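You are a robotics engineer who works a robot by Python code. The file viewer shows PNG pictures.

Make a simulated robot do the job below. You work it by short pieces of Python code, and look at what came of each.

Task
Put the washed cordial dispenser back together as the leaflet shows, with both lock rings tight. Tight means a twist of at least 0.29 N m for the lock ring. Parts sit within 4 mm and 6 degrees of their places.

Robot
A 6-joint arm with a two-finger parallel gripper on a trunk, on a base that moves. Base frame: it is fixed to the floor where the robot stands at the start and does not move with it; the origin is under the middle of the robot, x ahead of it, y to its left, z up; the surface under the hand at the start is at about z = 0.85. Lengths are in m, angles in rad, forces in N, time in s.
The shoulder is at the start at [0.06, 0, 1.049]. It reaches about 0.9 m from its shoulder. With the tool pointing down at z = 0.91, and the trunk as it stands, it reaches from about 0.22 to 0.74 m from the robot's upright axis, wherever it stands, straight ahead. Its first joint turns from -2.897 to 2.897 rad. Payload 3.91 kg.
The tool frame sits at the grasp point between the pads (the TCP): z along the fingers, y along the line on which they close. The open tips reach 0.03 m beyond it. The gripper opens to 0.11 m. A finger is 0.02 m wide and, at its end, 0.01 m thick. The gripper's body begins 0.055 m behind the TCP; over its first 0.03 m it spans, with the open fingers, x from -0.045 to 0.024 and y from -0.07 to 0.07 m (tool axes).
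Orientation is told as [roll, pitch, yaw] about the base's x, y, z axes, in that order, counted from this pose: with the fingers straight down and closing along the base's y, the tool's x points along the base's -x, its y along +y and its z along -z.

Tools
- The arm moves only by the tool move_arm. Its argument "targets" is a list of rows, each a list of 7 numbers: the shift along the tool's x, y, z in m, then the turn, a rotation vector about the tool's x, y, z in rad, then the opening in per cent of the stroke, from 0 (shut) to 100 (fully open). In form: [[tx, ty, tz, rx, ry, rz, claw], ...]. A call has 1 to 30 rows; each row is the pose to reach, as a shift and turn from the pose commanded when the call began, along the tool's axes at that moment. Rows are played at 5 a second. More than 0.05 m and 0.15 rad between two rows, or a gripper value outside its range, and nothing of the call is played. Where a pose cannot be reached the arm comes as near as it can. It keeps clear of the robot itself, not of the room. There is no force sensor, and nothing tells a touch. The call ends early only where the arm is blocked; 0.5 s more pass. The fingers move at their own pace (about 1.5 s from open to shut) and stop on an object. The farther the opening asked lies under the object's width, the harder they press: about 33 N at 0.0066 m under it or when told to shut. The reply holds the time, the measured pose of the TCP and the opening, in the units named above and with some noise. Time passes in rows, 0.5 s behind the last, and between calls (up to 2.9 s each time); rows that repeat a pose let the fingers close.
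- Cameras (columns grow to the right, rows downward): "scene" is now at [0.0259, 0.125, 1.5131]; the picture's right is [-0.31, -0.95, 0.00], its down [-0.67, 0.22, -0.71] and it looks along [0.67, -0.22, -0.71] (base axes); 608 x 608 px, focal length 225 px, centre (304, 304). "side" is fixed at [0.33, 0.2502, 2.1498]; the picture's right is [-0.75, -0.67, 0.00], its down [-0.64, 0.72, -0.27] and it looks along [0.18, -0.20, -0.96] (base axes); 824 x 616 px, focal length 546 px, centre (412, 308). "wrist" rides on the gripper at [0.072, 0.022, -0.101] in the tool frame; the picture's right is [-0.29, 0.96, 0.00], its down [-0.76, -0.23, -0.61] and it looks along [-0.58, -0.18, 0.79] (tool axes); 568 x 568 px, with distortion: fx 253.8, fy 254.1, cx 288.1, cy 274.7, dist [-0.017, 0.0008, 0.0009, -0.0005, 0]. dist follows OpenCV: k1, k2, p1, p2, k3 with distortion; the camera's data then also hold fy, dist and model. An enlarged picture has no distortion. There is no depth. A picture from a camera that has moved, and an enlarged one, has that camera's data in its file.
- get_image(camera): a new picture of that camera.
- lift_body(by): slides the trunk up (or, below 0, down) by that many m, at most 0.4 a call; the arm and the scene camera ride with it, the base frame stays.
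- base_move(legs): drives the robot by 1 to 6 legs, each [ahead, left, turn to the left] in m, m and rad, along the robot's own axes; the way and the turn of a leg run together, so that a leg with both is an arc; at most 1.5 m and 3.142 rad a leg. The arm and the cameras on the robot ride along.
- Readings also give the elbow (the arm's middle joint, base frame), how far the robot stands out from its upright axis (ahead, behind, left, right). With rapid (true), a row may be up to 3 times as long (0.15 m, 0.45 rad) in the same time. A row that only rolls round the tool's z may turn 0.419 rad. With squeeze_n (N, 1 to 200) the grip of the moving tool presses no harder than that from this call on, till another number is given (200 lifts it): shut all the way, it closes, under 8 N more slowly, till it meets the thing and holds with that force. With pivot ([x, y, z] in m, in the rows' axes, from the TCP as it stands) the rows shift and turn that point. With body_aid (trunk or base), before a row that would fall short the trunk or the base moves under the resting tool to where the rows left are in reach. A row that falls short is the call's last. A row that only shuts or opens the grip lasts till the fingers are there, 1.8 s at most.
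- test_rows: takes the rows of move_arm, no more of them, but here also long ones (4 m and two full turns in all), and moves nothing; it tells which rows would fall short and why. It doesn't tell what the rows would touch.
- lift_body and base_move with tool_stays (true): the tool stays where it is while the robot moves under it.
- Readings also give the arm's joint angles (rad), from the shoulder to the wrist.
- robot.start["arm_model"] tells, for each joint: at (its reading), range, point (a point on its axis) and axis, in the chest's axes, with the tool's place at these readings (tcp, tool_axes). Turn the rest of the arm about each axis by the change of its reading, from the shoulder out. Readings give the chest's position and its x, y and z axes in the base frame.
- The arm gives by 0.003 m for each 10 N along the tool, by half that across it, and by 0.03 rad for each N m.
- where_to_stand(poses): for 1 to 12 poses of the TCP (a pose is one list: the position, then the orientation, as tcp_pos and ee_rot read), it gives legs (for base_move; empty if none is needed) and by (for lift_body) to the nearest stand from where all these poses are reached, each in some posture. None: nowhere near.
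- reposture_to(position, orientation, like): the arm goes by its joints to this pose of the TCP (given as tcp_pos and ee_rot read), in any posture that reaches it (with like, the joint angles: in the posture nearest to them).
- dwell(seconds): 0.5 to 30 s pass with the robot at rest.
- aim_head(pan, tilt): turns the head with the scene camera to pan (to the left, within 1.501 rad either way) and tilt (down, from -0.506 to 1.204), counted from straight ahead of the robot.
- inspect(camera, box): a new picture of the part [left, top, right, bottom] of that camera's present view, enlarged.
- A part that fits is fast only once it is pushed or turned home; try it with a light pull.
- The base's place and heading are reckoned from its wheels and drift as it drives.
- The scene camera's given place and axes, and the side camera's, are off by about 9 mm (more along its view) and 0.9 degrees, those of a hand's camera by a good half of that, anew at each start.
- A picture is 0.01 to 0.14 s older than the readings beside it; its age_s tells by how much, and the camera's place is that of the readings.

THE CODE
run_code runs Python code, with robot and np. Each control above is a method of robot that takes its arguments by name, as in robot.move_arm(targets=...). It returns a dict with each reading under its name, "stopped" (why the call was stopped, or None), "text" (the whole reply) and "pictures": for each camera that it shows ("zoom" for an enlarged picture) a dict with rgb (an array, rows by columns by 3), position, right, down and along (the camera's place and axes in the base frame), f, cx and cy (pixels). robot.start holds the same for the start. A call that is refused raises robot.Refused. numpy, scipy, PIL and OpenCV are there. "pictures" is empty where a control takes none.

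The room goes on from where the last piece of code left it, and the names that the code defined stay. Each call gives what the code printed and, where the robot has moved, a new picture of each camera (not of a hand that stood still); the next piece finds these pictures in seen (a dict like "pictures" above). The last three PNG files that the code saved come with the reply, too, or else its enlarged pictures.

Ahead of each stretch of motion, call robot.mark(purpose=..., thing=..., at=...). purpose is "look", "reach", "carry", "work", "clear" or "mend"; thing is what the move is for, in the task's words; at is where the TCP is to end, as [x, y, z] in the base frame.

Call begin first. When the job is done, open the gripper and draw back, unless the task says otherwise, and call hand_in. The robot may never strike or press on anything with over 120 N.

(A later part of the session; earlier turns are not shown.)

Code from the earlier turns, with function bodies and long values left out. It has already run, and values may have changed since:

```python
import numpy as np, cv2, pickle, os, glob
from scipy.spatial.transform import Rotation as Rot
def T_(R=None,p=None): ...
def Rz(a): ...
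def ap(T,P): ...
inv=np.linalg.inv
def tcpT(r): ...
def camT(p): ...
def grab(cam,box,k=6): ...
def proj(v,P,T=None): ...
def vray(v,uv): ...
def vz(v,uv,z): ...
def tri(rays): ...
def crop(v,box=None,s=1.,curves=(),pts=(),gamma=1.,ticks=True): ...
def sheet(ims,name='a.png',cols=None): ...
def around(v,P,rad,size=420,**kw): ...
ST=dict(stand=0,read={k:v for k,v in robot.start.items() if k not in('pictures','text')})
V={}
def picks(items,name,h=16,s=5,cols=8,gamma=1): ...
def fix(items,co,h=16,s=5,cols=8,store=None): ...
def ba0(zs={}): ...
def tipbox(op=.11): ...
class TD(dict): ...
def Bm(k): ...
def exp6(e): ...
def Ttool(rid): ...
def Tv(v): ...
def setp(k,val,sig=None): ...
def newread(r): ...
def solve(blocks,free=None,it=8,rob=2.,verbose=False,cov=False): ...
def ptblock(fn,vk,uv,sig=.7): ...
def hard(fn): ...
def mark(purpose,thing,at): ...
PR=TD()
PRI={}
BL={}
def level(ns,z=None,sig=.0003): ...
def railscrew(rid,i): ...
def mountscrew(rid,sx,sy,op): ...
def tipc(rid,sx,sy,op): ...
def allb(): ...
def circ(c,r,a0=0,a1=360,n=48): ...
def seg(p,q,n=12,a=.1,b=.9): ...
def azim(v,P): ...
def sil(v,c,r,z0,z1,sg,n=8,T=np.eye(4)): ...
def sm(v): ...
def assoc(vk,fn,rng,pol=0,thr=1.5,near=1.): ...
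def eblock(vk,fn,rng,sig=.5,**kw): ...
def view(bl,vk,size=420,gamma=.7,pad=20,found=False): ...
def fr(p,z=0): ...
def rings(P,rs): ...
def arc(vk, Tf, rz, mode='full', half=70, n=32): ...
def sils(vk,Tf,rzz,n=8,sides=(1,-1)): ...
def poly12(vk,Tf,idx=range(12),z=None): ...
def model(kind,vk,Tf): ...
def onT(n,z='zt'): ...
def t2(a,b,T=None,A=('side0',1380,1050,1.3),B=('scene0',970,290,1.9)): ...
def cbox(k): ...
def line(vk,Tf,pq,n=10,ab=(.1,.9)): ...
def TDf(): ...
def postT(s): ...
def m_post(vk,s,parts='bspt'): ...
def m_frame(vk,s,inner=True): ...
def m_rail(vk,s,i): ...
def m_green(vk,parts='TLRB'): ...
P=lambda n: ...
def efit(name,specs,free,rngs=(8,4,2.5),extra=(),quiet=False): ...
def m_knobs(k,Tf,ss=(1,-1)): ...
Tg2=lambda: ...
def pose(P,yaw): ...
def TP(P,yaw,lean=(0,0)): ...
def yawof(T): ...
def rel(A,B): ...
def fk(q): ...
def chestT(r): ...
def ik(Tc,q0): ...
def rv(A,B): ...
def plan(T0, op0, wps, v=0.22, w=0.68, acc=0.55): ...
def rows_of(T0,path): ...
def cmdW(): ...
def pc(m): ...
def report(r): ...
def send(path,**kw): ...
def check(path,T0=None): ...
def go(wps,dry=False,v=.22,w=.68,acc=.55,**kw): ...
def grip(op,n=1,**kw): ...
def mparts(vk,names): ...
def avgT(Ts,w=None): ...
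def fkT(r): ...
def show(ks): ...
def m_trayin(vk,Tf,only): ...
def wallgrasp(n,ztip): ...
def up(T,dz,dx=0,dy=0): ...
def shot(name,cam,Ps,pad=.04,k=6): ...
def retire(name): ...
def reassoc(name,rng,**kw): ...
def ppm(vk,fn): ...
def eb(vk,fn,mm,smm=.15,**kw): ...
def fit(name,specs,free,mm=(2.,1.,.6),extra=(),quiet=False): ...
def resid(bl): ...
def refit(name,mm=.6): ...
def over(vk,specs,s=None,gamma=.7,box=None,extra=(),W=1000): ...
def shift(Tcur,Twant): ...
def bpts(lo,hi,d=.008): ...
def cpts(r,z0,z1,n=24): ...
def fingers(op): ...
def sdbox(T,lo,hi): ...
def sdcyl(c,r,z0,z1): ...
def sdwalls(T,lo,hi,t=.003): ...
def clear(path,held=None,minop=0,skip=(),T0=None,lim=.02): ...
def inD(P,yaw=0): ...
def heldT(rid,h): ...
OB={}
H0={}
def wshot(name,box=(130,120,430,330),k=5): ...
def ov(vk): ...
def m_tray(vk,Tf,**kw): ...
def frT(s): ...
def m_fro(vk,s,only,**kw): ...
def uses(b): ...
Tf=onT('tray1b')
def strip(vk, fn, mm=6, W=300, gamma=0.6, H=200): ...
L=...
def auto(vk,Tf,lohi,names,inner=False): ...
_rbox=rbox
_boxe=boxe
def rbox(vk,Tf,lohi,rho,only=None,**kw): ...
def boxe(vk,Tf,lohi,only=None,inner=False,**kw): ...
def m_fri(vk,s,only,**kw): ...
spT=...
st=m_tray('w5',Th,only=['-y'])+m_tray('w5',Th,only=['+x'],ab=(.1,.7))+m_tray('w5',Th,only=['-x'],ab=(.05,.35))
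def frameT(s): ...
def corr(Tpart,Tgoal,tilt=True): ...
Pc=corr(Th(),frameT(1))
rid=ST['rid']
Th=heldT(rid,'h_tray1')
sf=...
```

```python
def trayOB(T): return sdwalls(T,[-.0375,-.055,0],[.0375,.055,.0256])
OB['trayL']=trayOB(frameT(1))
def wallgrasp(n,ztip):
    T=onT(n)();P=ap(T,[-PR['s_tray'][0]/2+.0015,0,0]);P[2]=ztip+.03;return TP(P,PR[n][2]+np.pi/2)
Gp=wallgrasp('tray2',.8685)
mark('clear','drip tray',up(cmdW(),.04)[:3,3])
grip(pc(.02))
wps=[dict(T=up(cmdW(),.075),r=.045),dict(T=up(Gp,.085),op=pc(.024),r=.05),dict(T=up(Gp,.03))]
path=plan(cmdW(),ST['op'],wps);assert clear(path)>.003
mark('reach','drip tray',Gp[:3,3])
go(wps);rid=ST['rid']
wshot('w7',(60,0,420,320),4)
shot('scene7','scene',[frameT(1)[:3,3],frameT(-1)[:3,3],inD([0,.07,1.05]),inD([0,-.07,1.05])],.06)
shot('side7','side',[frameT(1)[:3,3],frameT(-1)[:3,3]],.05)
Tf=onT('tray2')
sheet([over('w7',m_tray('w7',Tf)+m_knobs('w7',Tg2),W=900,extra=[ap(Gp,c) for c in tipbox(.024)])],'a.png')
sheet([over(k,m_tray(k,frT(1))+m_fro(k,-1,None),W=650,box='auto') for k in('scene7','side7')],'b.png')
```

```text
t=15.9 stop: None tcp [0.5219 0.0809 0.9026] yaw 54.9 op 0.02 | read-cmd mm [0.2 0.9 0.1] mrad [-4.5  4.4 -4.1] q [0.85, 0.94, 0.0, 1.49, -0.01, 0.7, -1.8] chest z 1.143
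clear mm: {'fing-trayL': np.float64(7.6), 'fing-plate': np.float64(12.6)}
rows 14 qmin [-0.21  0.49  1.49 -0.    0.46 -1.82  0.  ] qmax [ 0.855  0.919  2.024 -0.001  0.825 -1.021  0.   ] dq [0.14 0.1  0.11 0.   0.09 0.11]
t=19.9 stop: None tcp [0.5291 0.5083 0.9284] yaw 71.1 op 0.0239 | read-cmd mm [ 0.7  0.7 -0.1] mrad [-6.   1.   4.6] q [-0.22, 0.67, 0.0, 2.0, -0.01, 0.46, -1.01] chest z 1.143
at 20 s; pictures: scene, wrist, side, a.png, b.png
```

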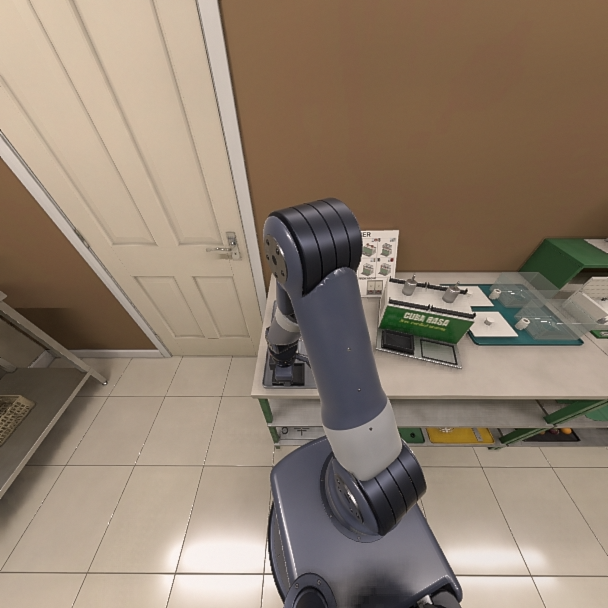

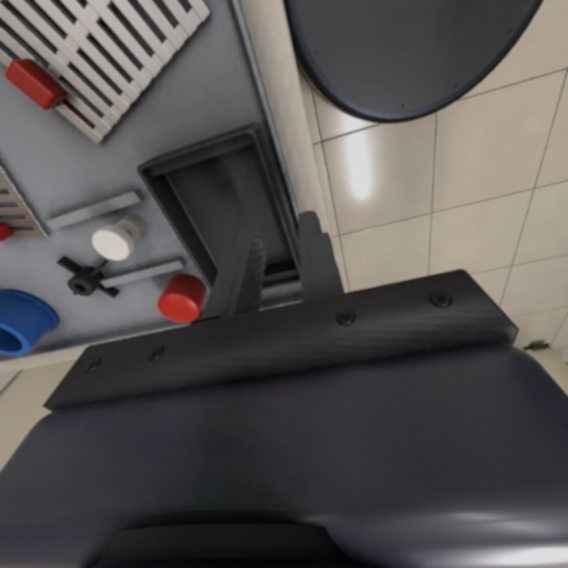

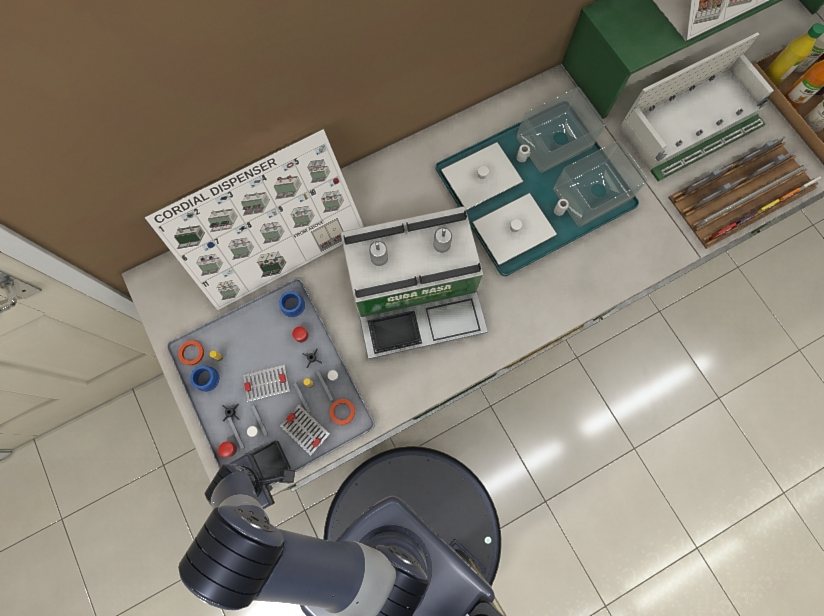

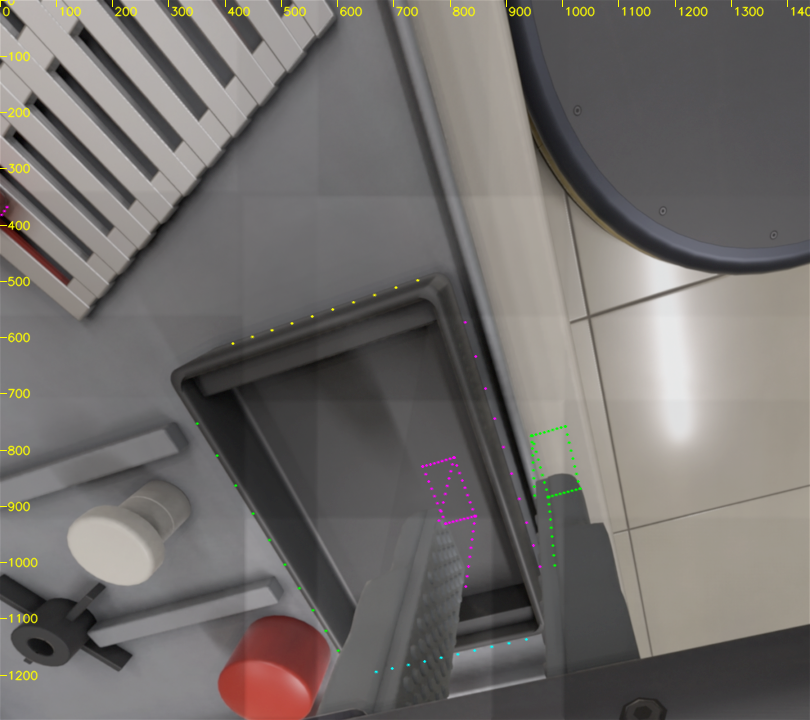

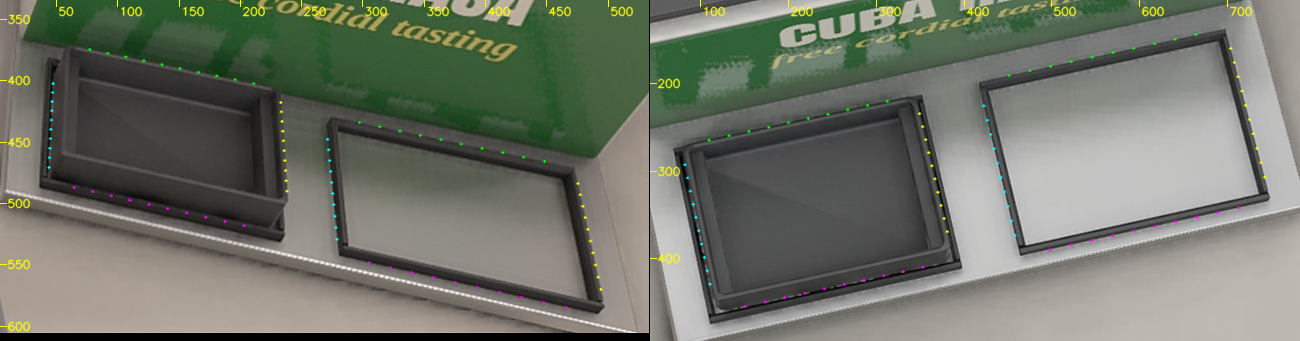

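```python
sw=m_tray('w7',Tf,only=['-y'])+m_tray('w7',Tf,only=['+x'],ab=(.1,.7))+m_tray('w7',Tf,only=['+y'],ab=(.08,.4))+m_tray('w7',Tf,only=['-x'],ab=(.1,.6))+mparts('w7',['wh1','imp1'])+model('red','w7',onT('red1'))[:2]+boxe('w7',Tg2,cbox('s_grate'),only=['-xT'])
fit('w7',sw,['t%d'%rid],mm=(1.5,1,.6))
fit('sc7',m_frame('scene7',-1)+m_post('scene7',1,'bst')+m_post('scene7',-1,'bspt')+m_green('scene7','TLR')+m_rail('scene7',1,0)+m_rail('scene7',-1,0),['s%d'%rid],mm=(2.5,1.5))
setp('rim',[-.0465,-.0435,.011],.003)
RB=lambda:([PR['rim'][0],-.07,-.004],[PR['rim'][1],.05,PR['rim'][2]])
L=[rbox(k,Tf,RB,lambda:(0,.0013),only=[e])[0] for k in('w7','scene1','scene0','side0') for e in('+xT','-xT')]
L[0]=rbox('w7',Tf,RB,lambda:(0,.0013),only=['+xT'],ab=(0,.3))[0];L[1]=rbox('w7',Tf,RB,lambda:(0,.0013),only=['-xT'],ab=(0,.3))[0]
sheet([strip(*s,mm=6,H=200,gamma=.8) for s in L],'a.png',4)
```

```text
w7 {'t9': [-0.0004, 0.0005, -0.0004, 0.0001, -0.0006, 0.0]} sd {'t9': [0.1, 0.1, 0.1, 0.8, 1.0, 0.6]}
    res(0.1mm) {'w7': '0 -1 -1 1 -1 0 1 1 -1 1 1 -1 -1 1'}
sc7 {'s9': [0.0001, 0.0001, 0.0002, 0.0001, -0.0, 0.0001]} sd {'s9': [0.4, 0.4, 0.4, 0.4, 0.4, 0.3]}
    res(0.1mm) {'scene7': '0 0 0 1 1 -2 1 0 -1 1 2 0 -1 0 0 0 1 -1 1 -3 -1 0 -1 0 -1'}
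at 20 s; pictures: a.png
```

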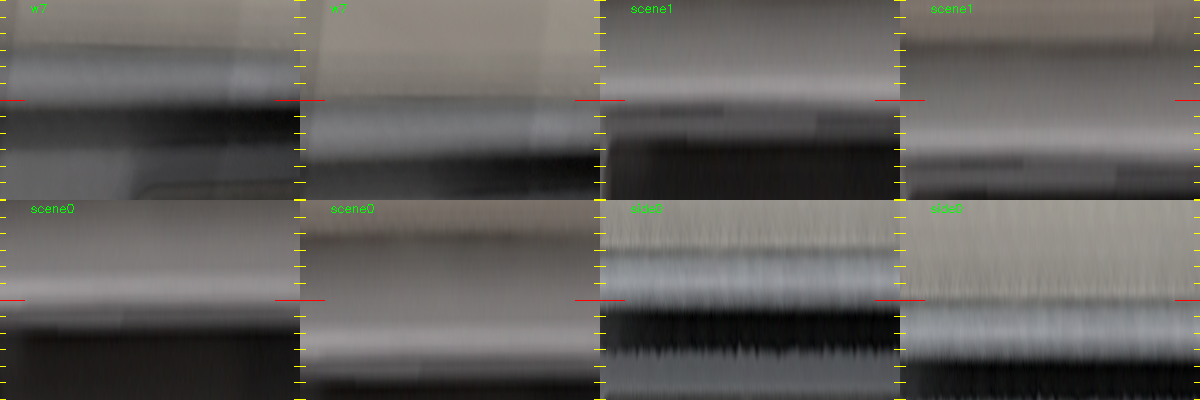

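```python
Gp=wallgrasp('tray2',.868);Gc=shift(Ttool(rid),Gp);Gc=TP(Gc[:3,3],yawof(Gc))
mark('reach','drip tray',Gp[:3,3])
go([dict(T=Gc,v=.06)],v=.08)
r=grip(0);assert .001<r['opening']<.004
H0['h_tray2']=inv(Gp)@onT('tray2')();H0['h_tray2'][1,3]=-.036;setp('h_tray2',np.zeros(6),[.001,.001,.0005,.005,.02,.004]);print(H0['h_tray2'][:3,3])
OB.pop('tray2')
Pl=frameT(-1)@inv(H0['h_tray2']);Pl=TP(Pl[:3,3],PR['D'][2]+np.pi/2)
wps=[dict(T=up(cmdW(),.075),r=.045),dict(T=up(Pl,.07),r=.05),dict(T=up(Pl,.015),v=.12)]
path=plan(cmdW(),0,wps)
trayP=ap(H0['h_tray2'],bpts([-.0375,-.055,0],[.0375,.055,.0256]))
assert clear(path[1:],trayP,.003,T0=path[0][0])>.004
mark('carry','drip tray',Pl[:3,3])
go(wps);rid=ST['rid'];Th=heldT(rid,'h_tray2')
wshot('w8',(40,60,330,330),4)
sf=m_fro('w8',-1,['-y'])+m_fri('w8',-1,['-y'])+m_fro('w8',-1,['-x'],ab=(.05,.45))+m_fri('w8',-1,['-x'],ab=(.05,.4))+[line('w8',TDf,lambda:([PR['s_gr'][0],-PR['s_gr'][1],.868],[PR['s_gr'][0],-PR['s_gr'][1],.9]))]
st=m_tray('w8',Th,only=['-y'])+m_tray('w8',Th,only=['+x'],ab=(.1,.7))
sheet([over('w8',sf+st,W=900)],'a.png')
sheet([strip(*s,mm=4,H=160) for s in sf+st],'b.png',4)
```

```text
rows 4 qmin [-0.21  0.69  2.    0.    0.37 -1.02  0.  ] qmax [-0.21   0.765  2.008  0.001  0.446 -1.023  0.   ] dq [0.   0.03 0.   0.   0.03 0.  ]
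t=21.3 stop: None tcp [0.5291 0.5066 0.8971] yaw 70.8 op 0.0239 | read-cmd mm [ 1.1  0.3 -0.5] mrad [0.  0.  2.1] q [-0.21, 0.77, 0.0, 2.0, -0.0, 0.37, -1.02] chest z 1.143
t=22.0 stop: None tcp [0.528  0.5057 0.8971] yaw 70.8 op 0.0019 | read-cmd mm [ 0.  -0.6 -0.5] mrad [-1.9  0.7  2.1] q [-0.21, 0.77, 0.0, 2.0, -0.0, 0.37, -1.02] chest z 1.143
[-0.     -0.036   0.0438]
clear mm: {'held-plate': np.float64(14.6), 'held-red1': np.float64(16.8), 'held-house': np.float64(17.1), 'held-table': np.float64(19.7)}
rows 18 qmin [-0.21  0.5   1.27  0.    0.4  -2.08  0.  ] qmax [ 1.122  0.997  2.075  0.001  0.929 -1.024  0.   ] dq [0.14 0.11 0.12 0.   0.09 0.12]
t=26.1 stop: None tcp [ 0.4383 -0.0375  0.922 ] yaw 55.3 op 0.0019 | read-cmd mm [-0.8 -0.8  0.1] mrad [ 2.7 -3.1  5.5] q [1.12, 1.0, 0.0, 1.27, 0.0, 0.87, -2.09] chest z 1.143
at 26 s; pictures: scene, wrist, side, a.png, b.png
```

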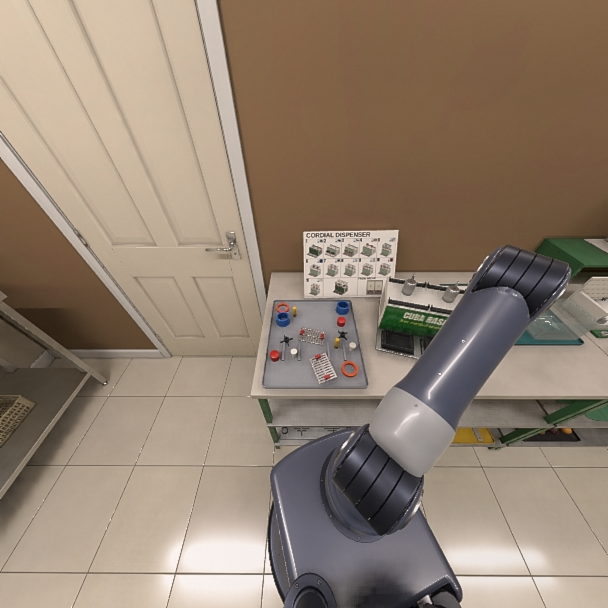

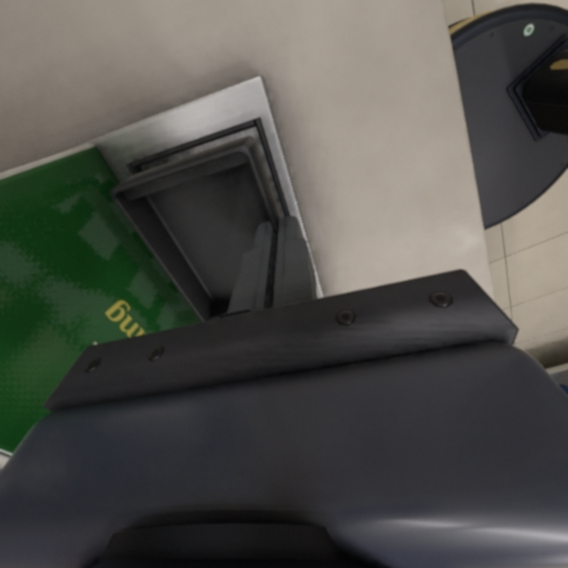

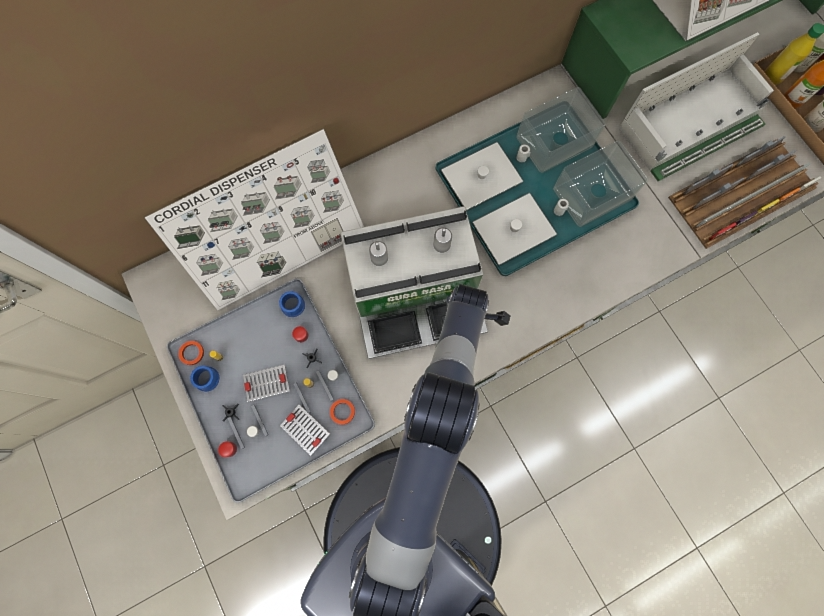

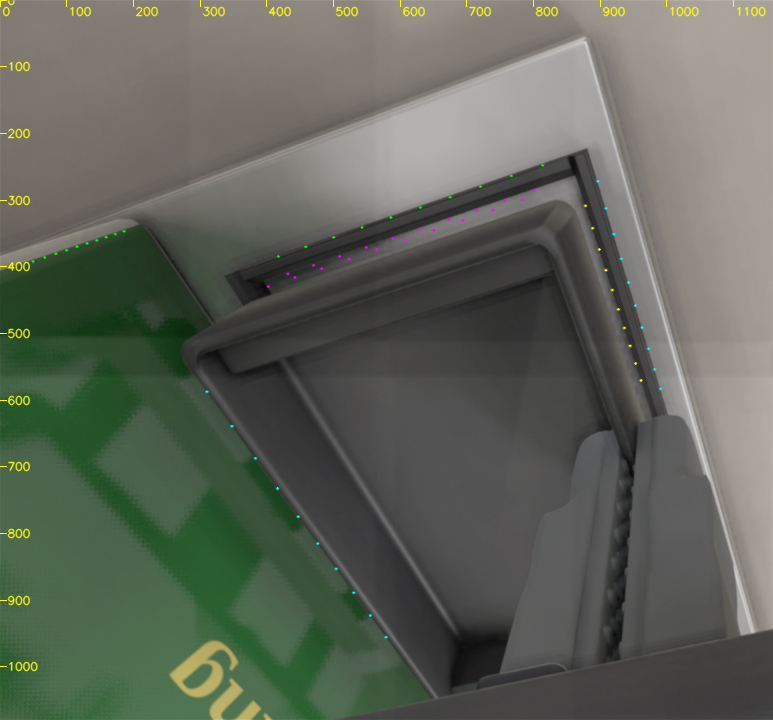

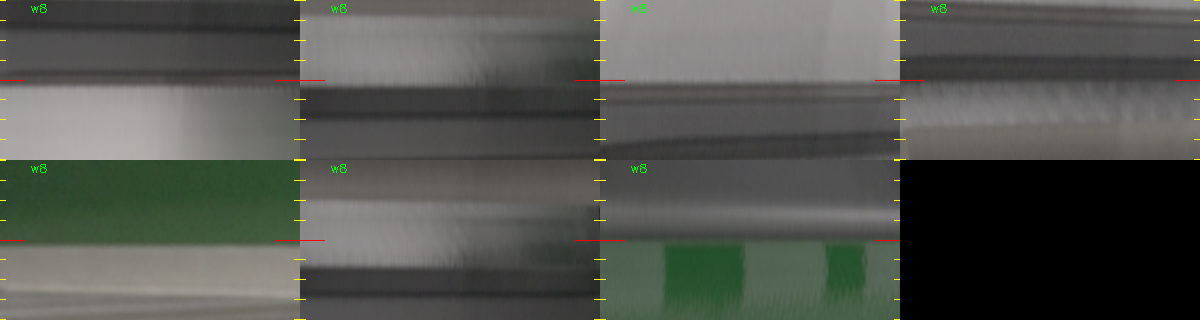

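```python
fit('w8',sf,['t%d'%rid],mm=(1,.6))
PR['h_tray2'][1]=.0019
fit('h_tray2',st,['h_tray2'],mm=(.8,.6))
Pc=corr(Th(),frameT(-1),tilt=False)
mark('carry','drip tray',Pc[:3,3])
go([dict(T=up(Pc,.009),r=.002),dict(T=up(Pc,.0),v=.03)],v=.05)
rid=ST['rid'];Th=heldT(rid,'h_tray2')
wshot('w9',(40,60,330,330),4)
sf=m_fro('w9',-1,['-y'])+m_fro('w9',-1,['-x'],ab=(.05,.3))+[line('w9',TDf,lambda:([PR['s_gr'][0],-PR['s_gr'][1],.868],[PR['s_gr'][0],-PR['s_gr'][1],.885]))]
fit('w9',sf,['t%d'%rid],mm=(2,1,.6))
print(np.round(rel(frameT(-1),Th())*1000,1))
sheet([over('w9',sf+m_tray('w9',Th),W=800)],'a.png')
```

```text
w8 {'t12': [-0.0003, 0.0001, -0.0001, 0.0, -0.0001, 0.0]} sd {'t12': [0.1, 0.1, 0.6, 1.2, 1.2, 0.9]}
    res(0.1mm) {'w8': '0 0 0 0 0'}
h_tray2 {'h_tray2': [-0.0, 0.0016, 0.0, 0.0, 0.0009, -0.0006]} sd {'h_tray2': [0.4, 0.1, 0.5, 4.3, 18.7, 2.9]}
    res(0.1mm) {'w8': '0 3'}
move mm/mrad [  0.2  -1.2 -15.   -4.1   1.   -2.3]
rows 3 qmin [ 1.12  1.01  1.27 -0.    0.85 -2.08  0.  ] qmax [ 1.12   1.028  1.269 -0.     0.862 -2.077  0.   ] dq [0.   0.01 0.   0.   0.01 0.  ]
t=27.6 stop: None tcp [ 0.4378 -0.0382  0.9072] yaw 55.0 op 0.0019 | read-cmd mm [-1.6 -0.4  0.3] mrad [0.  0.  2.8] q [1.12, 1.02, 0.0, 1.27, 0.0, 0.85, -2.08] chest z 1.143
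w9 {'t13': [-0.0006, -0.0005, 0.0001, 0.0001, -0.0, -0.0006]} sd {'t13': [0.1, 0.1, 0.7, 1.2, 1.2, 1.0]}
    res(0.1mm) {'w9': '0 0 0'}
[0.2 0.8 1.1 0.8 1.  0.7]
at 28 s; pictures: scene, wrist, side, a.png
```

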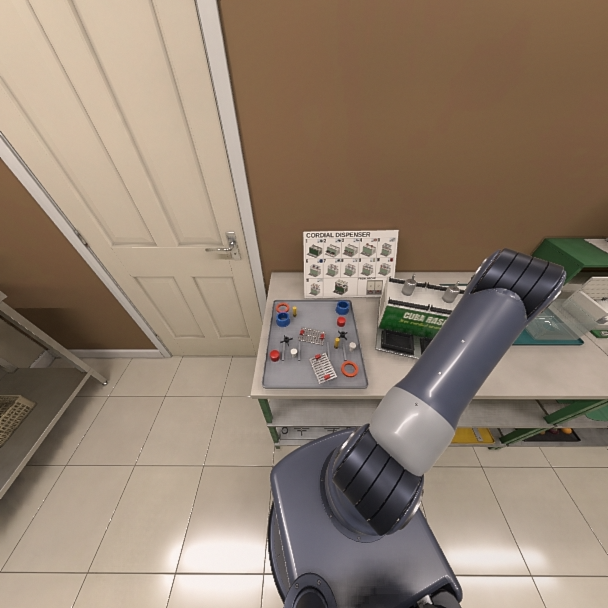

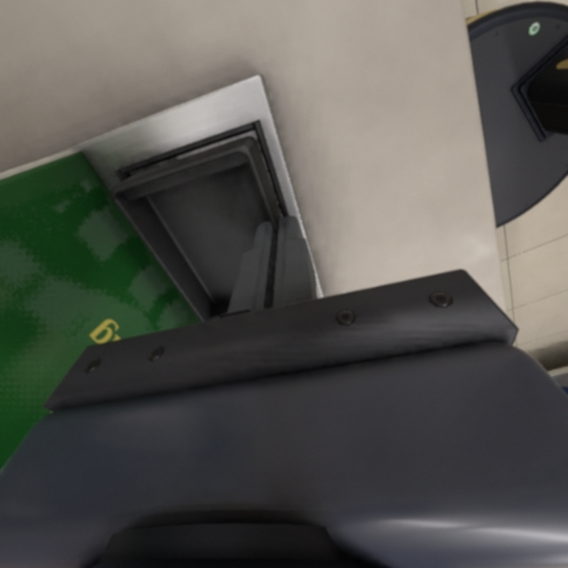

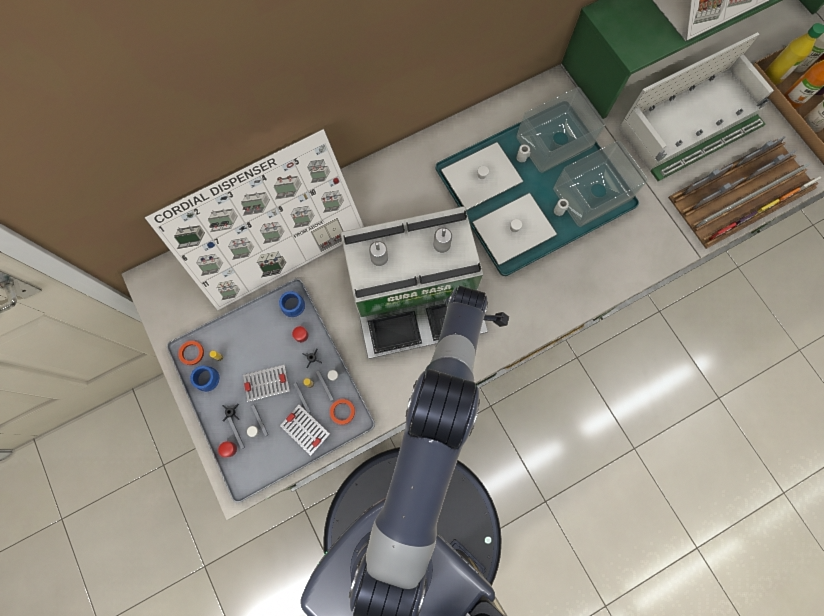

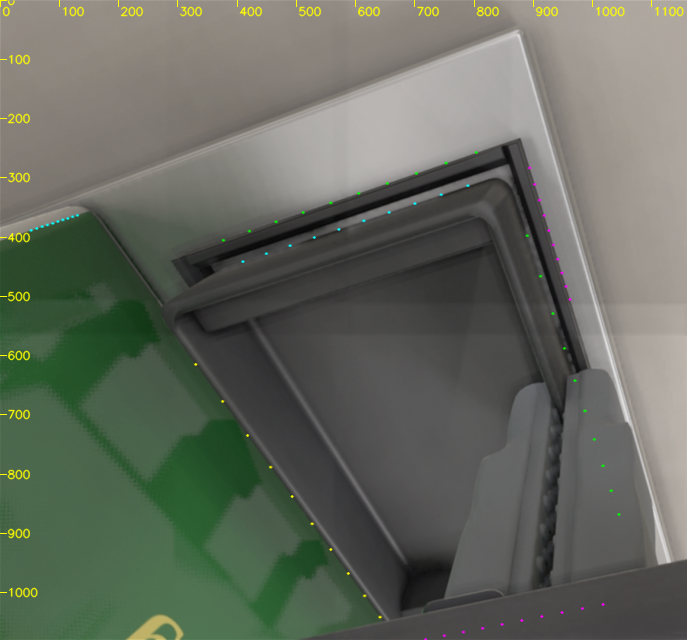

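```python
def onplane(vk,uv,T,axis,val):
    o,d=vray(V[vk],uv);Ti=inv(T);o=ap(Ti,o);d=Ti[:3,:3]@d;return o+d*(val-o[axis])/d[axis]
for uv in[(110,264),(121,290),(148,282)]: print(onplane('w3',np.array(uv)/(1100/1872),onT('tray1b')(),0,.0343))
OB['trayR']=trayOB(frameT(-1))
Tg1=onT('grate1','zg');print(PR['zg'],PR['s_grate'],PR['s_knob'],PR['grate1'])
gtop=PR['zg'][0]+PR['s_grate'][2]
Gp=TP([*PR['grate1'][:2],gtop+.0035+.03],PR['grate1'][2])
mark('clear','drip tray',up(cmdW(),.04)[:3,3])
grip(pc(.02))
via=TP(inD([-.2,.2,.985]),.1)
wps=[dict(T=up(cmdW(),.075),r=.045),dict(T=via,r=.1,op=75),dict(T=up(Gp,.085),op=100,r=.05),dict(T=up(Gp,.03))]
path=plan(cmdW(),ST['op'],wps);assert clear(path)>.003
mark('reach','grate',Gp[:3,3])
go(wps);rid=ST['rid']
wshot('w10',(60,40,480,320),4)
shot('side10','side',[frameT(1)[:3,3],frameT(-1)[:3,3]],.05)
sheet([over('w10',boxe('w10',Tg1,cbox('s_grate'))+m_knobs('w10',Tg1)+mparts('w10',['yel2','imp2','wh1']),W=1100,extra=[ap(Gp,c) for c in tipbox(.11)])],'a.png')
sheet([over(k,m_tray(k,frT(1))+m_tray(k,frT(-1)),W=750,box='auto') for k in('side10',)],'b.png')
```

```text
[ 0.0343 -0.0513  0.0199]
[ 0.0343 -0.046   0.0213]
[ 0.0343 -0.046   0.0053]
[0.8558] [0.0664 0.1014 0.003 ] [0.0193 0.0113 0.0121 0.042 ] [ 0.6964  0.3586 -0.5872]
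t=28.2 stop: None tcp [ 0.4385 -0.0364  0.9074] yaw 55.0 op 0.0199 | read-cmd mm [-0.8  1.4  0.5] mrad [-0.6 -0.8  2.8] q [1.12, 1.02, 0.0, 1.27, 0.0, 0.84, -2.08] chest z 1.143
clear mm: {'fing-trayR': np.float64(7.7), 'fing-plate': np.float64(17.1)}
rows 16 qmin [ 0.16  0.72  1.27 -0.    0.79 -2.08  0.  ] qmax [ 1.12   1.006  1.594 -0.     0.957  0.428  0.   ] dq [0.1  0.08 0.08 0.   0.06 0.23]
t=32.5 stop: None tcp [0.6964 0.3583 0.9223] yaw -33.6 op 0.1098 | read-cmd mm [-0.1 -0.3 -0. ] mrad [-0.6 -0.8  0.4] q [0.16, 0.93, 0.0, 1.42, -0.0, 0.79, 0.43] chest z 1.143
at 33 s; pictures: scene, wrist, side, a.png, b.png
```

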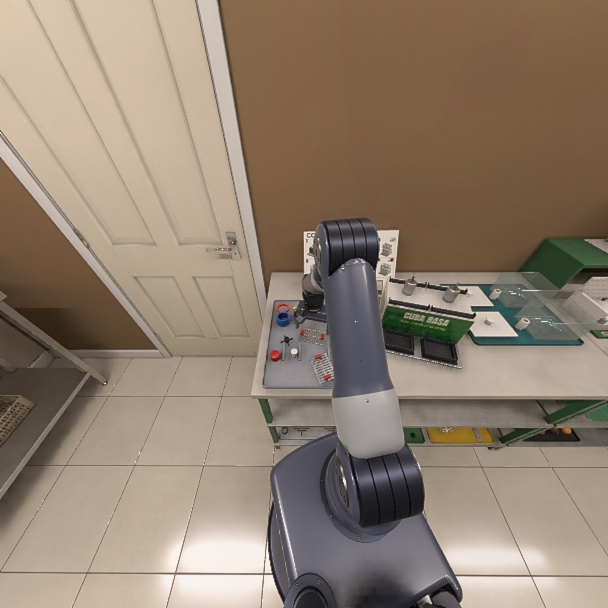

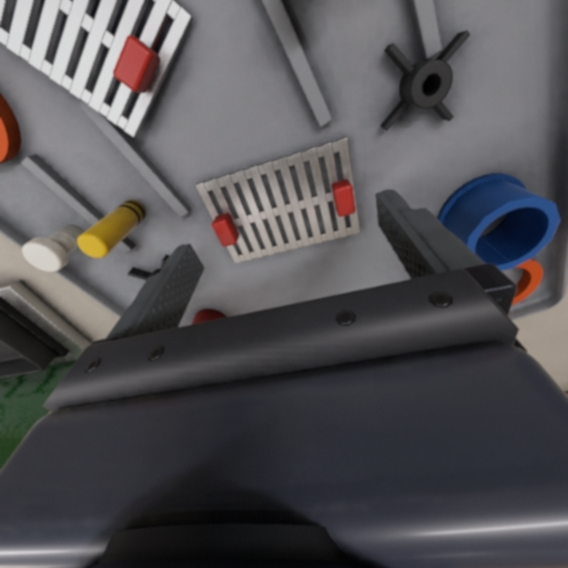

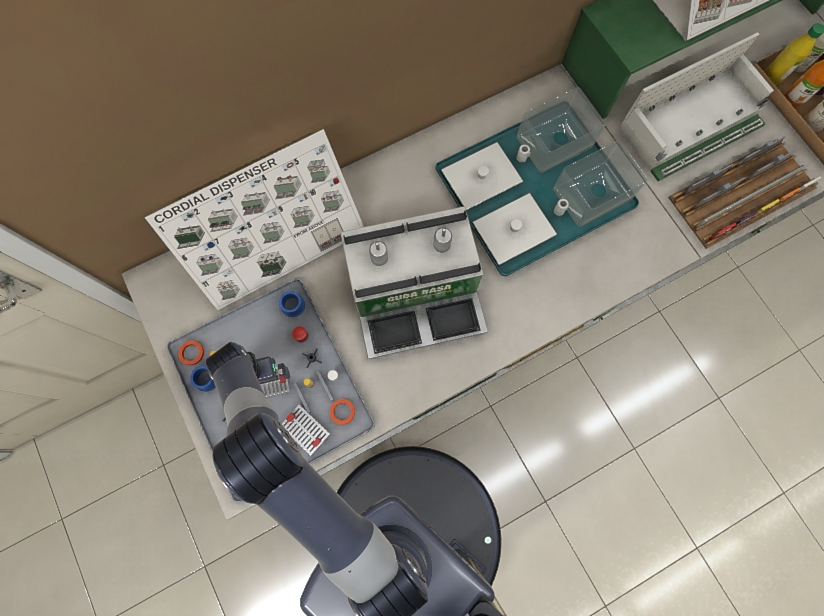

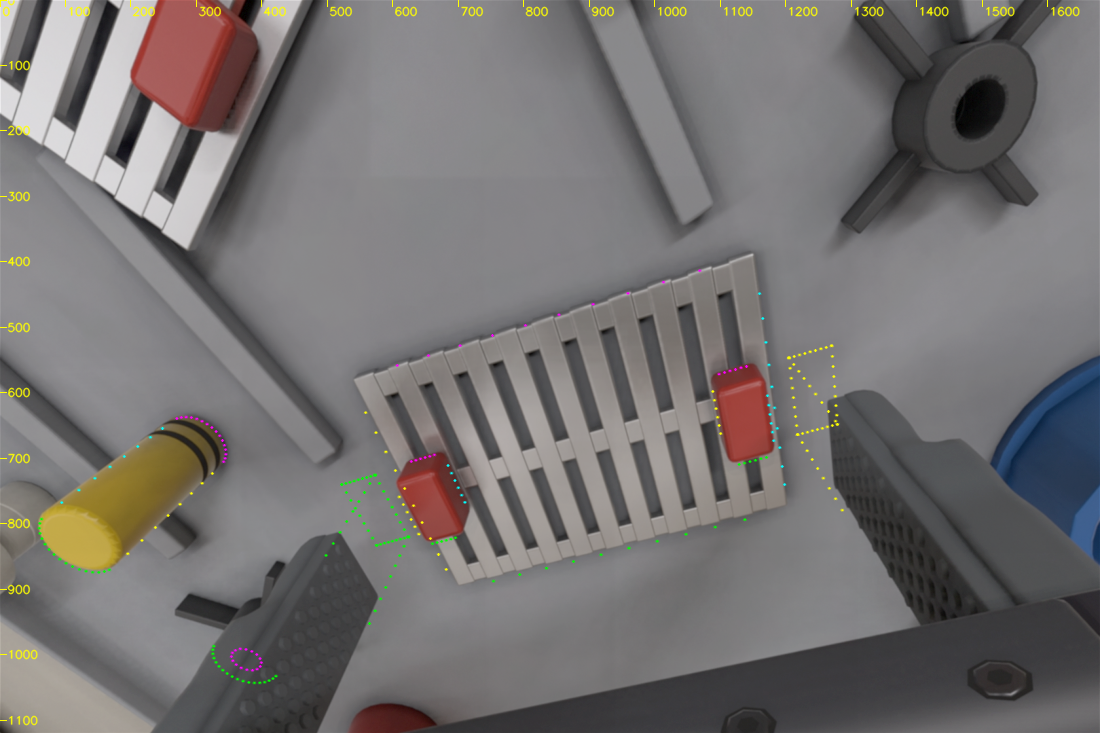

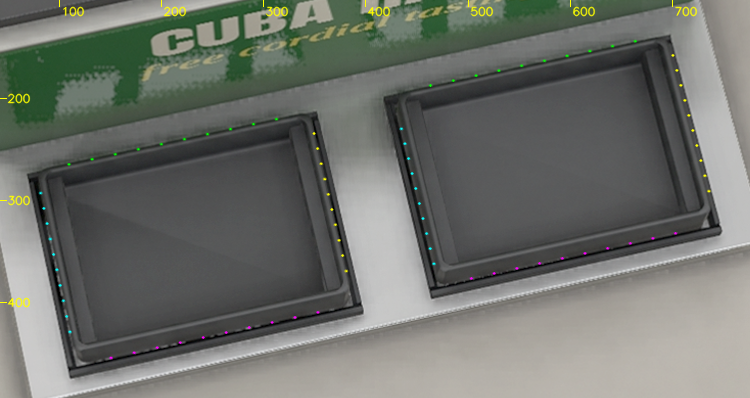

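```python
setp('r_knob',[0.0012,.0012],.0005)
def m_knobs(k,Tf,ss=(1,-1),only=None): return sum([rbox(k,lambda s=s:Tf()@T_(p=[0,s*PR['s_knob'][3],PR['s_grate'][2]]),cbox('s_knob'),lambda:PR['r_knob'],only=only,n=6,ab=(.25,.75)) for s in ss],[])
setp('zg',[PR['zt'][0]],.0003);setp('s_grate',[.0645,.101,.004],[.002,.002,.001]);setp('s_knob',[.020,.012,.0125,.0418],.001)
def m_grate(k,Tf,only=('+x','-x','+y','-y'),**kw): return [s+(dict(near=.3),) for s in boxe(k,Tf,cbox('s_grate'),only=[o+'T' for o in only],**kw)]
sw=mparts('w10',['yel2','imp1'])
fit('w10',sw,['t%d'%rid],mm=(1.5,.8,.6))
for k in('scene1','wrist1','w3','w4','sc3','w7'): BL[k]=[b for b in BL[k] if not ({'grate1','grate2'}&uses(b))]
sg=m_grate('w10',Tg1,('+x',))+m_grate('w10',Tg1,('+y','-y'),ab=(.05,.3))+m_knobs('w10',Tg1)+m_knobs('w3',Tg1,(-1,))+m_grate('w3',Tg1,('+x','-y'))+m_grate('side0',Tg1,('+x','+y'))+m_knobs('side0',Tg1)+m_knobs('scene1',Tg1)+m_knobs('scene0',Tg1)
fit('grate1',sg,['grate1','s_grate','s_knob','r_knob'],mm=(1.2,.8,.6))
sheet([strip(*s[:2],mm=4,H=130) for s in m_grate('w10',Tg1)+m_grate('w3',Tg1)+m_grate('side0',Tg1)+m_grate('scene1',Tg1)],'a.png',4)
```

```text
w10 {'t15': [-0.0002, 0.0002, -0.0005, 0.0, 0.0001, -0.001]} sd {'t15': [0.1, 0.1, 0.1, 1.2, 1.1, 0.6]}
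    res(0.1mm) {'w10': '-1 -6 -3 2 0 0'}
grate1 {'grate1': [0.6965, 0.3587, -0.5879], 'r_knob': [0.002, 0.0013], 's_grate': [0.0657, 0.1012, 0.0034], 's_knob': [0.0197, 0.0118, 0.0137, 0.0419]} sd {'grate1': [0.0, 0.0, 0.8], 'r_knob': [0.3, 0.5], 's_grate': [0.2, 0.1, 0.1], 's_knob': [0.1, 0.1, 0.3, 0.0]}
    res(0.1mm) {'w10': '1 0 3 2 1 1 -1 1 0 7 5', 'w3': '1 1 0 -1 -1 -1', 'side0': '-2 -1 0 0 -2 -1 -1 -1 -2 -1', 'scene1': '-1 -2 1 1 -2 -3 -3 1', 'scene0': '-1 -2 0 -2 -1 -2 0 4'}
at 33 s; pictures: a.png
```

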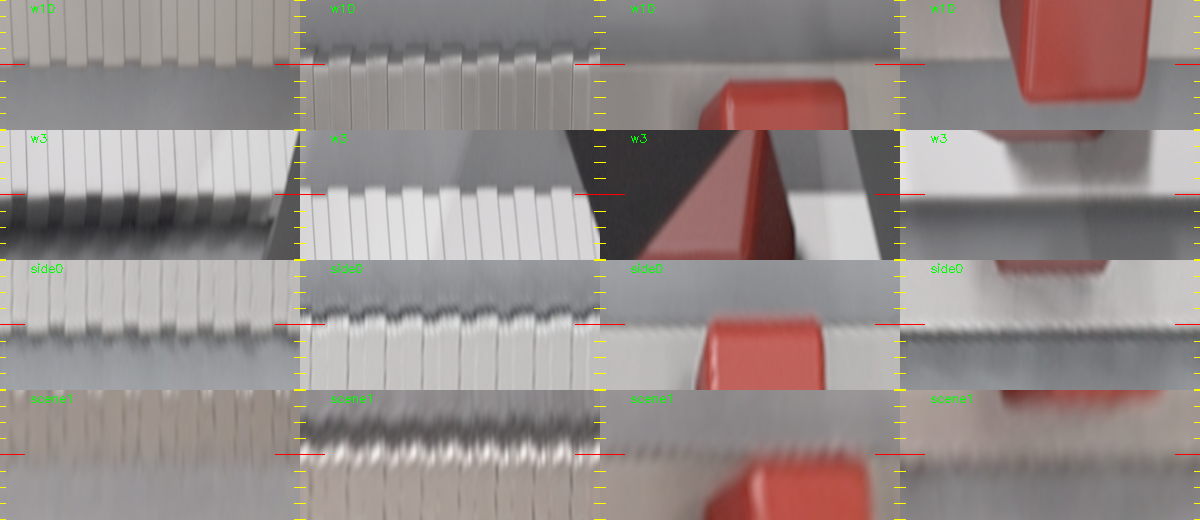

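```python
setp('trayL',[*frameT(1)[:2,3],PR['D'][2]],[.001,.001,.01]);setp('trayR',[*frameT(-1)[:2,3],PR['D'][2]],[.001,.001,.01])
def m_trayin(vk,Tf,only,**kw): return rbox(vk,Tf,lambda:([-PR['s_tray'][0]/2+PR['tw'][0],-PR['s_tray'][1]/2+PR['tw'][0],0],[PR['s_tray'][0]/2-PR['tw'][0],PR['s_tray'][1]/2-PR['tw'][0],PR['s_tray'][2]]),lambda:(0,-.001),only=only,**kw)
gtop=PR['zg'][0]+PR['s_grate'][2]
Gp=TP([*PR['grate1'][:2],gtop+.004+.03],PR['grate1'][2])
def flat(T): return TP(T[:3,3],yawof(T))
Gc=flat(shift(Ttool(rid),Gp))
mark('reach','grate',Gp[:3,3])
go([dict(T=Gc,v=.06)],v=.08)
r=grip(0);assert .09<r['opening']<.098
H0['h_grate1']=inv(Gp)@Tg1();H0['h_grate1'][1,3]=0;setp('h_grate1',np.zeros(6),[.0012,.0003,.0006,.004,.02,.004]);print(H0['h_grate1'][:3,3])
OB.pop('grate1')
def seatT(n): return up(onT(n,'zp')(),.0208)
Pl=flat(seatT('trayL')@inv(H0['h_grate1']))
wps=[dict(T=up(cmdW(),.09),r=.05),dict(T=TP(inD([-.19,.25,.985]),PR['D'][2]),r=.09),dict(T=up(Pl,.06,*(Rz(PR['D'][2])@[-.008,0,0])[:2]),r=.04),dict(T=up(Pl,.014),v=.12)]
path=plan(cmdW(),0,wps)
grP=ap(H0['h_grate1'],bpts([-.033,-.0506,0],[.033,.0506,.0034]))
assert clear(path[1:],grP,.095,T0=path[0][0])>.005
mark('carry','grate',Pl[:3,3])
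go(wps);rid=ST['rid'];Th=heldT(rid,'h_grate1')
wshot('w11',(100,90,430,310),4)
sf=m_fro('w11',1,['-x'])+m_fro('w11',-1,['-x'],ab=(.5,.95))+m_fro('w11',1,['+y','-y'],ab=(.05,.3))
st=m_grate('w11',Th,('+x','-x'))+m_knobs('w11',Th)
sheet([over('w11',sf+st+m_tray('w11',onT('trayL','zp')),W=1100)],'a.png')
```

```text
rows 4 qmin [0.16 0.94 1.41 0.   0.74 0.42 0.  ] qmax [0.164 0.997 1.415 0.    0.782 0.425 0.   ] dq [0.   0.02 0.   0.   0.02 0.  ]
t=33.7 stop: None tcp [0.6954 0.3583 0.8904] yaw -33.6 op 0.1098 | read-cmd mm [-0.9  0.2 -0.6] mrad [-1.1  1.9  2.8] q [0.16, 1.0, 0.0, 1.41, -0.0, 0.73, 0.43] chest z 1.143
t=34.8 stop: None tcp [0.6952 0.3584 0.8909] yaw -33.6 op 0.0952 | read-cmd mm [-1.1  0.3 -0.1] mrad [-1.1  1.9  2.8] q [0.16, 1.0, 0.0, 1.41, -0.0, 0.74, 0.43] chest z 1.143
[-0.      0.      0.0374]
clear mm: {'body-house': np.float64(8.5), 'held-trayL': np.float64(9.3), 'fing-trayL': np.float64(16.6), 'body-rails': np.float64(17.0), 'held-imp1': np.float64(17.2), 'held-table': np.float64(19.2)}
rows 13 qmin [ 0.16  0.74  1.35  0.    0.75 -0.22  0.  ] qmax [0.834 0.975 1.536 0.001 0.911 0.426 0.   ] dq [0.09 0.09 0.05 0.   0.07 0.09]
t=38.6 stop: None tcp [0.5536 0.0621 0.934 ] yaw -35.1 op 0.0952 | read-cmd mm [ 1.4 -0.  -1.3] mrad [-5.  -0.1 -1.7] q [0.83, 0.93, 0.0, 1.35, -0.0, 0.85, -0.22] chest z 1.143
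at 39 s; pictures: scene, wrist, side, a.png
```

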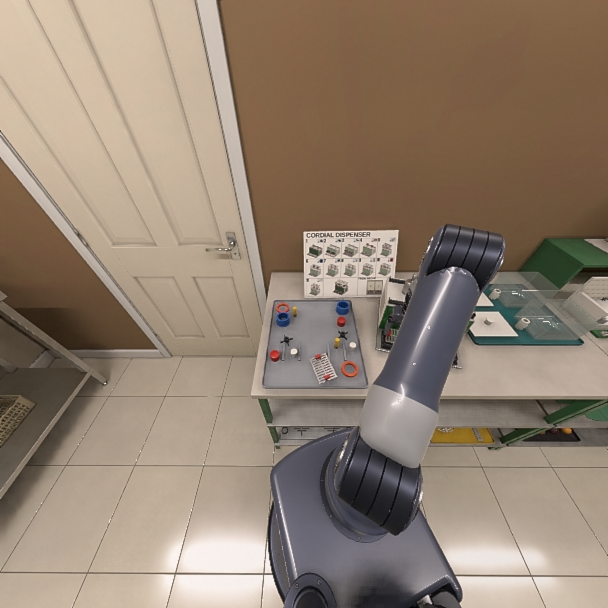

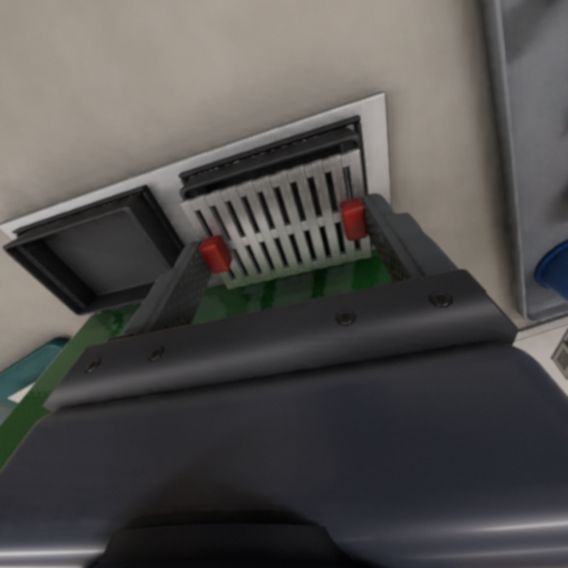

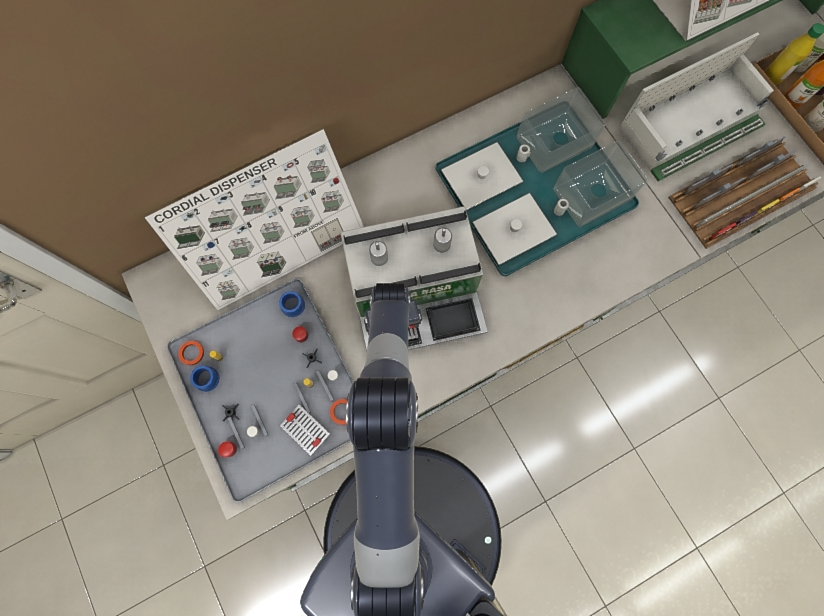

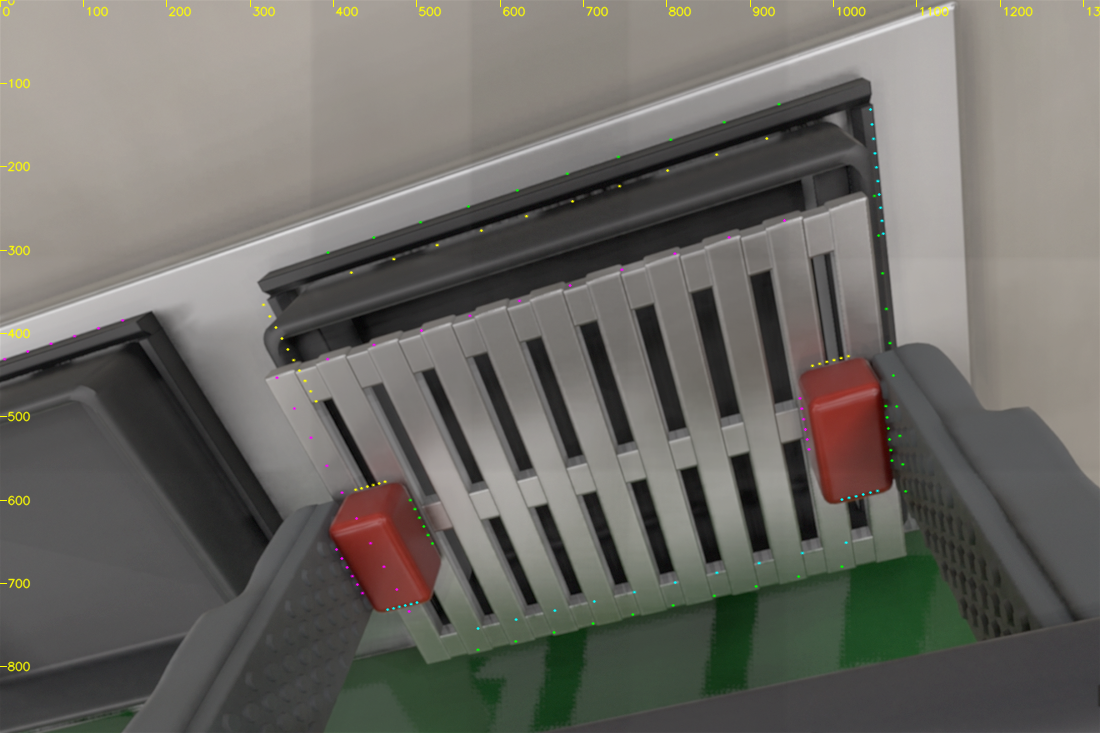

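```python
sf=m_fro('w11',1,['-x'])+m_fro('w11',-1,['-x'],ab=(.78,.97))+m_fro('w11',1,['+y'],ab=(.03,.3))+m_fro('w11',-1,['+y'],ab=(.05,.5))
fit('w11',sf,['t%d'%rid],mm=(1,.6))
fit('h_grate1',st,['h_grate1'],mm=(1.,.6))
for n,s in(('trayL',1),('trayR',-1)):
    Tt=onT(n,'zp')
    sp=m_tray('side10',Tt,only=['+xT','-xT','+yT','-yT'])+(m_tray('scene7',Tt,only=['+xT','-yT'])+m_tray('w11',Tt,only=['-x'])+m_tray('w11',Tt,only=['-yT'],ab=(.04,.12)) if s>0 else [])
    fit(n,sp,[n],mm=(1.,.6));print(np.round(rel(frameT(s),Tt())*1000,1))
sheet([strip(*s[:2],mm=4,H=130) for s in m_tray('side10',onT('trayL','zp'),only=['+xT','-xT','+yT','-yT'])+m_tray('side10',onT('trayR','zp'),only=['+xT','-xT','+yT','-yT'])],'b.png',4)
Pc=corr(Th(),seatT('trayL'),tilt=False)
```

```text
w11 {'t18': [0.0001, -0.0006, -0.0008, 0.0003, 0.0001, -0.0002]} sd {'t18': [0.1, 0.1, 0.2, 1.2, 1.2, 0.8]}
    res(0.1mm) {'w11': '0 0 0 0'}
h_grate1 {'h_grate1': [0.0006, 0.0004, 0.0, 0.002, -0.0054, -0.0014]} sd {'h_grate1': [0.1, 0.1, 0.2, 3.3, 4.8, 2.0]}
    res(0.1mm) {'w11': '0 3 0 -1 -1 6 0 -1 3 -1'}
trayL {'trayL': [0.5518, 0.0624, -0.611]} sd {'trayL': [0.1, 0.1, 2.1]}
    res(0.1mm) {'side10': '2 _ 6 0', 'scene7': '-3 -3', 'w11': '0 -1'}
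[-0.5 -0.   0.   0.   0.  -0. ]
trayR {'trayR': [0.4686, -0.0577, -0.6118]} sd {'trayR': [0.1, 0.1, 3.4]}
    res(0.1mm) {'side10': '3 -2 2 -8'}
[ 0.2 -0.3  0.   0.   0.  -0.8]
move mm/mrad [ -1.4   0.7 -14.6   6.1   5.9   3.1]
at 39 s; pictures: b.png
```

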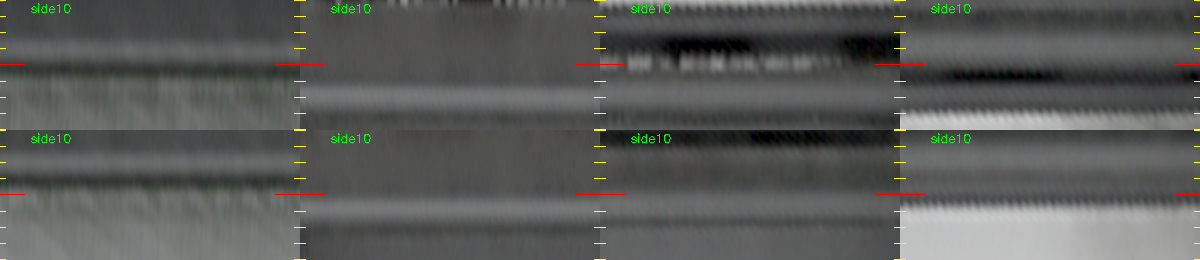

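```python
mark('carry','grate',Pc[:3,3])
go([dict(T=up(Pc,.008),r=.002),dict(T=up(Pc,.0002),v=.03)],v=.05)
rid=ST['rid'];Th=heldT(rid,'h_grate1')
wshot('w12',(140,90,410,310),4)
sf=m_fro('w12',1,['-x'])+m_fro('w12',1,['+y'],ab=(.03,.15))+m_fro('w12',-1,['+y'],ab=(.05,.5))
fit('w12',sf,['t%d'%rid],mm=(2,1,.6))
print(np.round(rel(seatT('trayL'),Th())*1000,1))
sheet([over('w12',sf+m_grate('w12',Th),W=900)],'a.png')
```

```text
rows 3 qmin [ 0.83  0.94  1.36 -0.    0.82 -0.23  0.  ] qmax [ 0.835  0.961  1.357 -0.     0.841 -0.226  0.   ] dq [0.   0.01 0.   0.   0.01 0.  ]
t=39.6 stop: None tcp [0.5523 0.0635 0.9259] yaw -35.1 op 0.0952 | read-cmd mm [1.5 0.7 5. ] mrad [ 2.1  4.7 -4.8] q [0.83, 0.96, 0.0, 1.35, -0.0, 0.84, -0.22] chest z 1.144
w12 {'t19': [0.0002, -0.0007, -0.0006, 0.0003, 0.0001, -0.0001]} sd {'t19': [0.1, 0.1, 0.2, 1.2, 1.2, 1.1]}
    res(0.1mm) {'w12': '0 0 0'}
[-0.7  0.7  4.8  0.8 -1.5 -2.9]
at 40 s; pictures: scene, wrist, side, a.png
```

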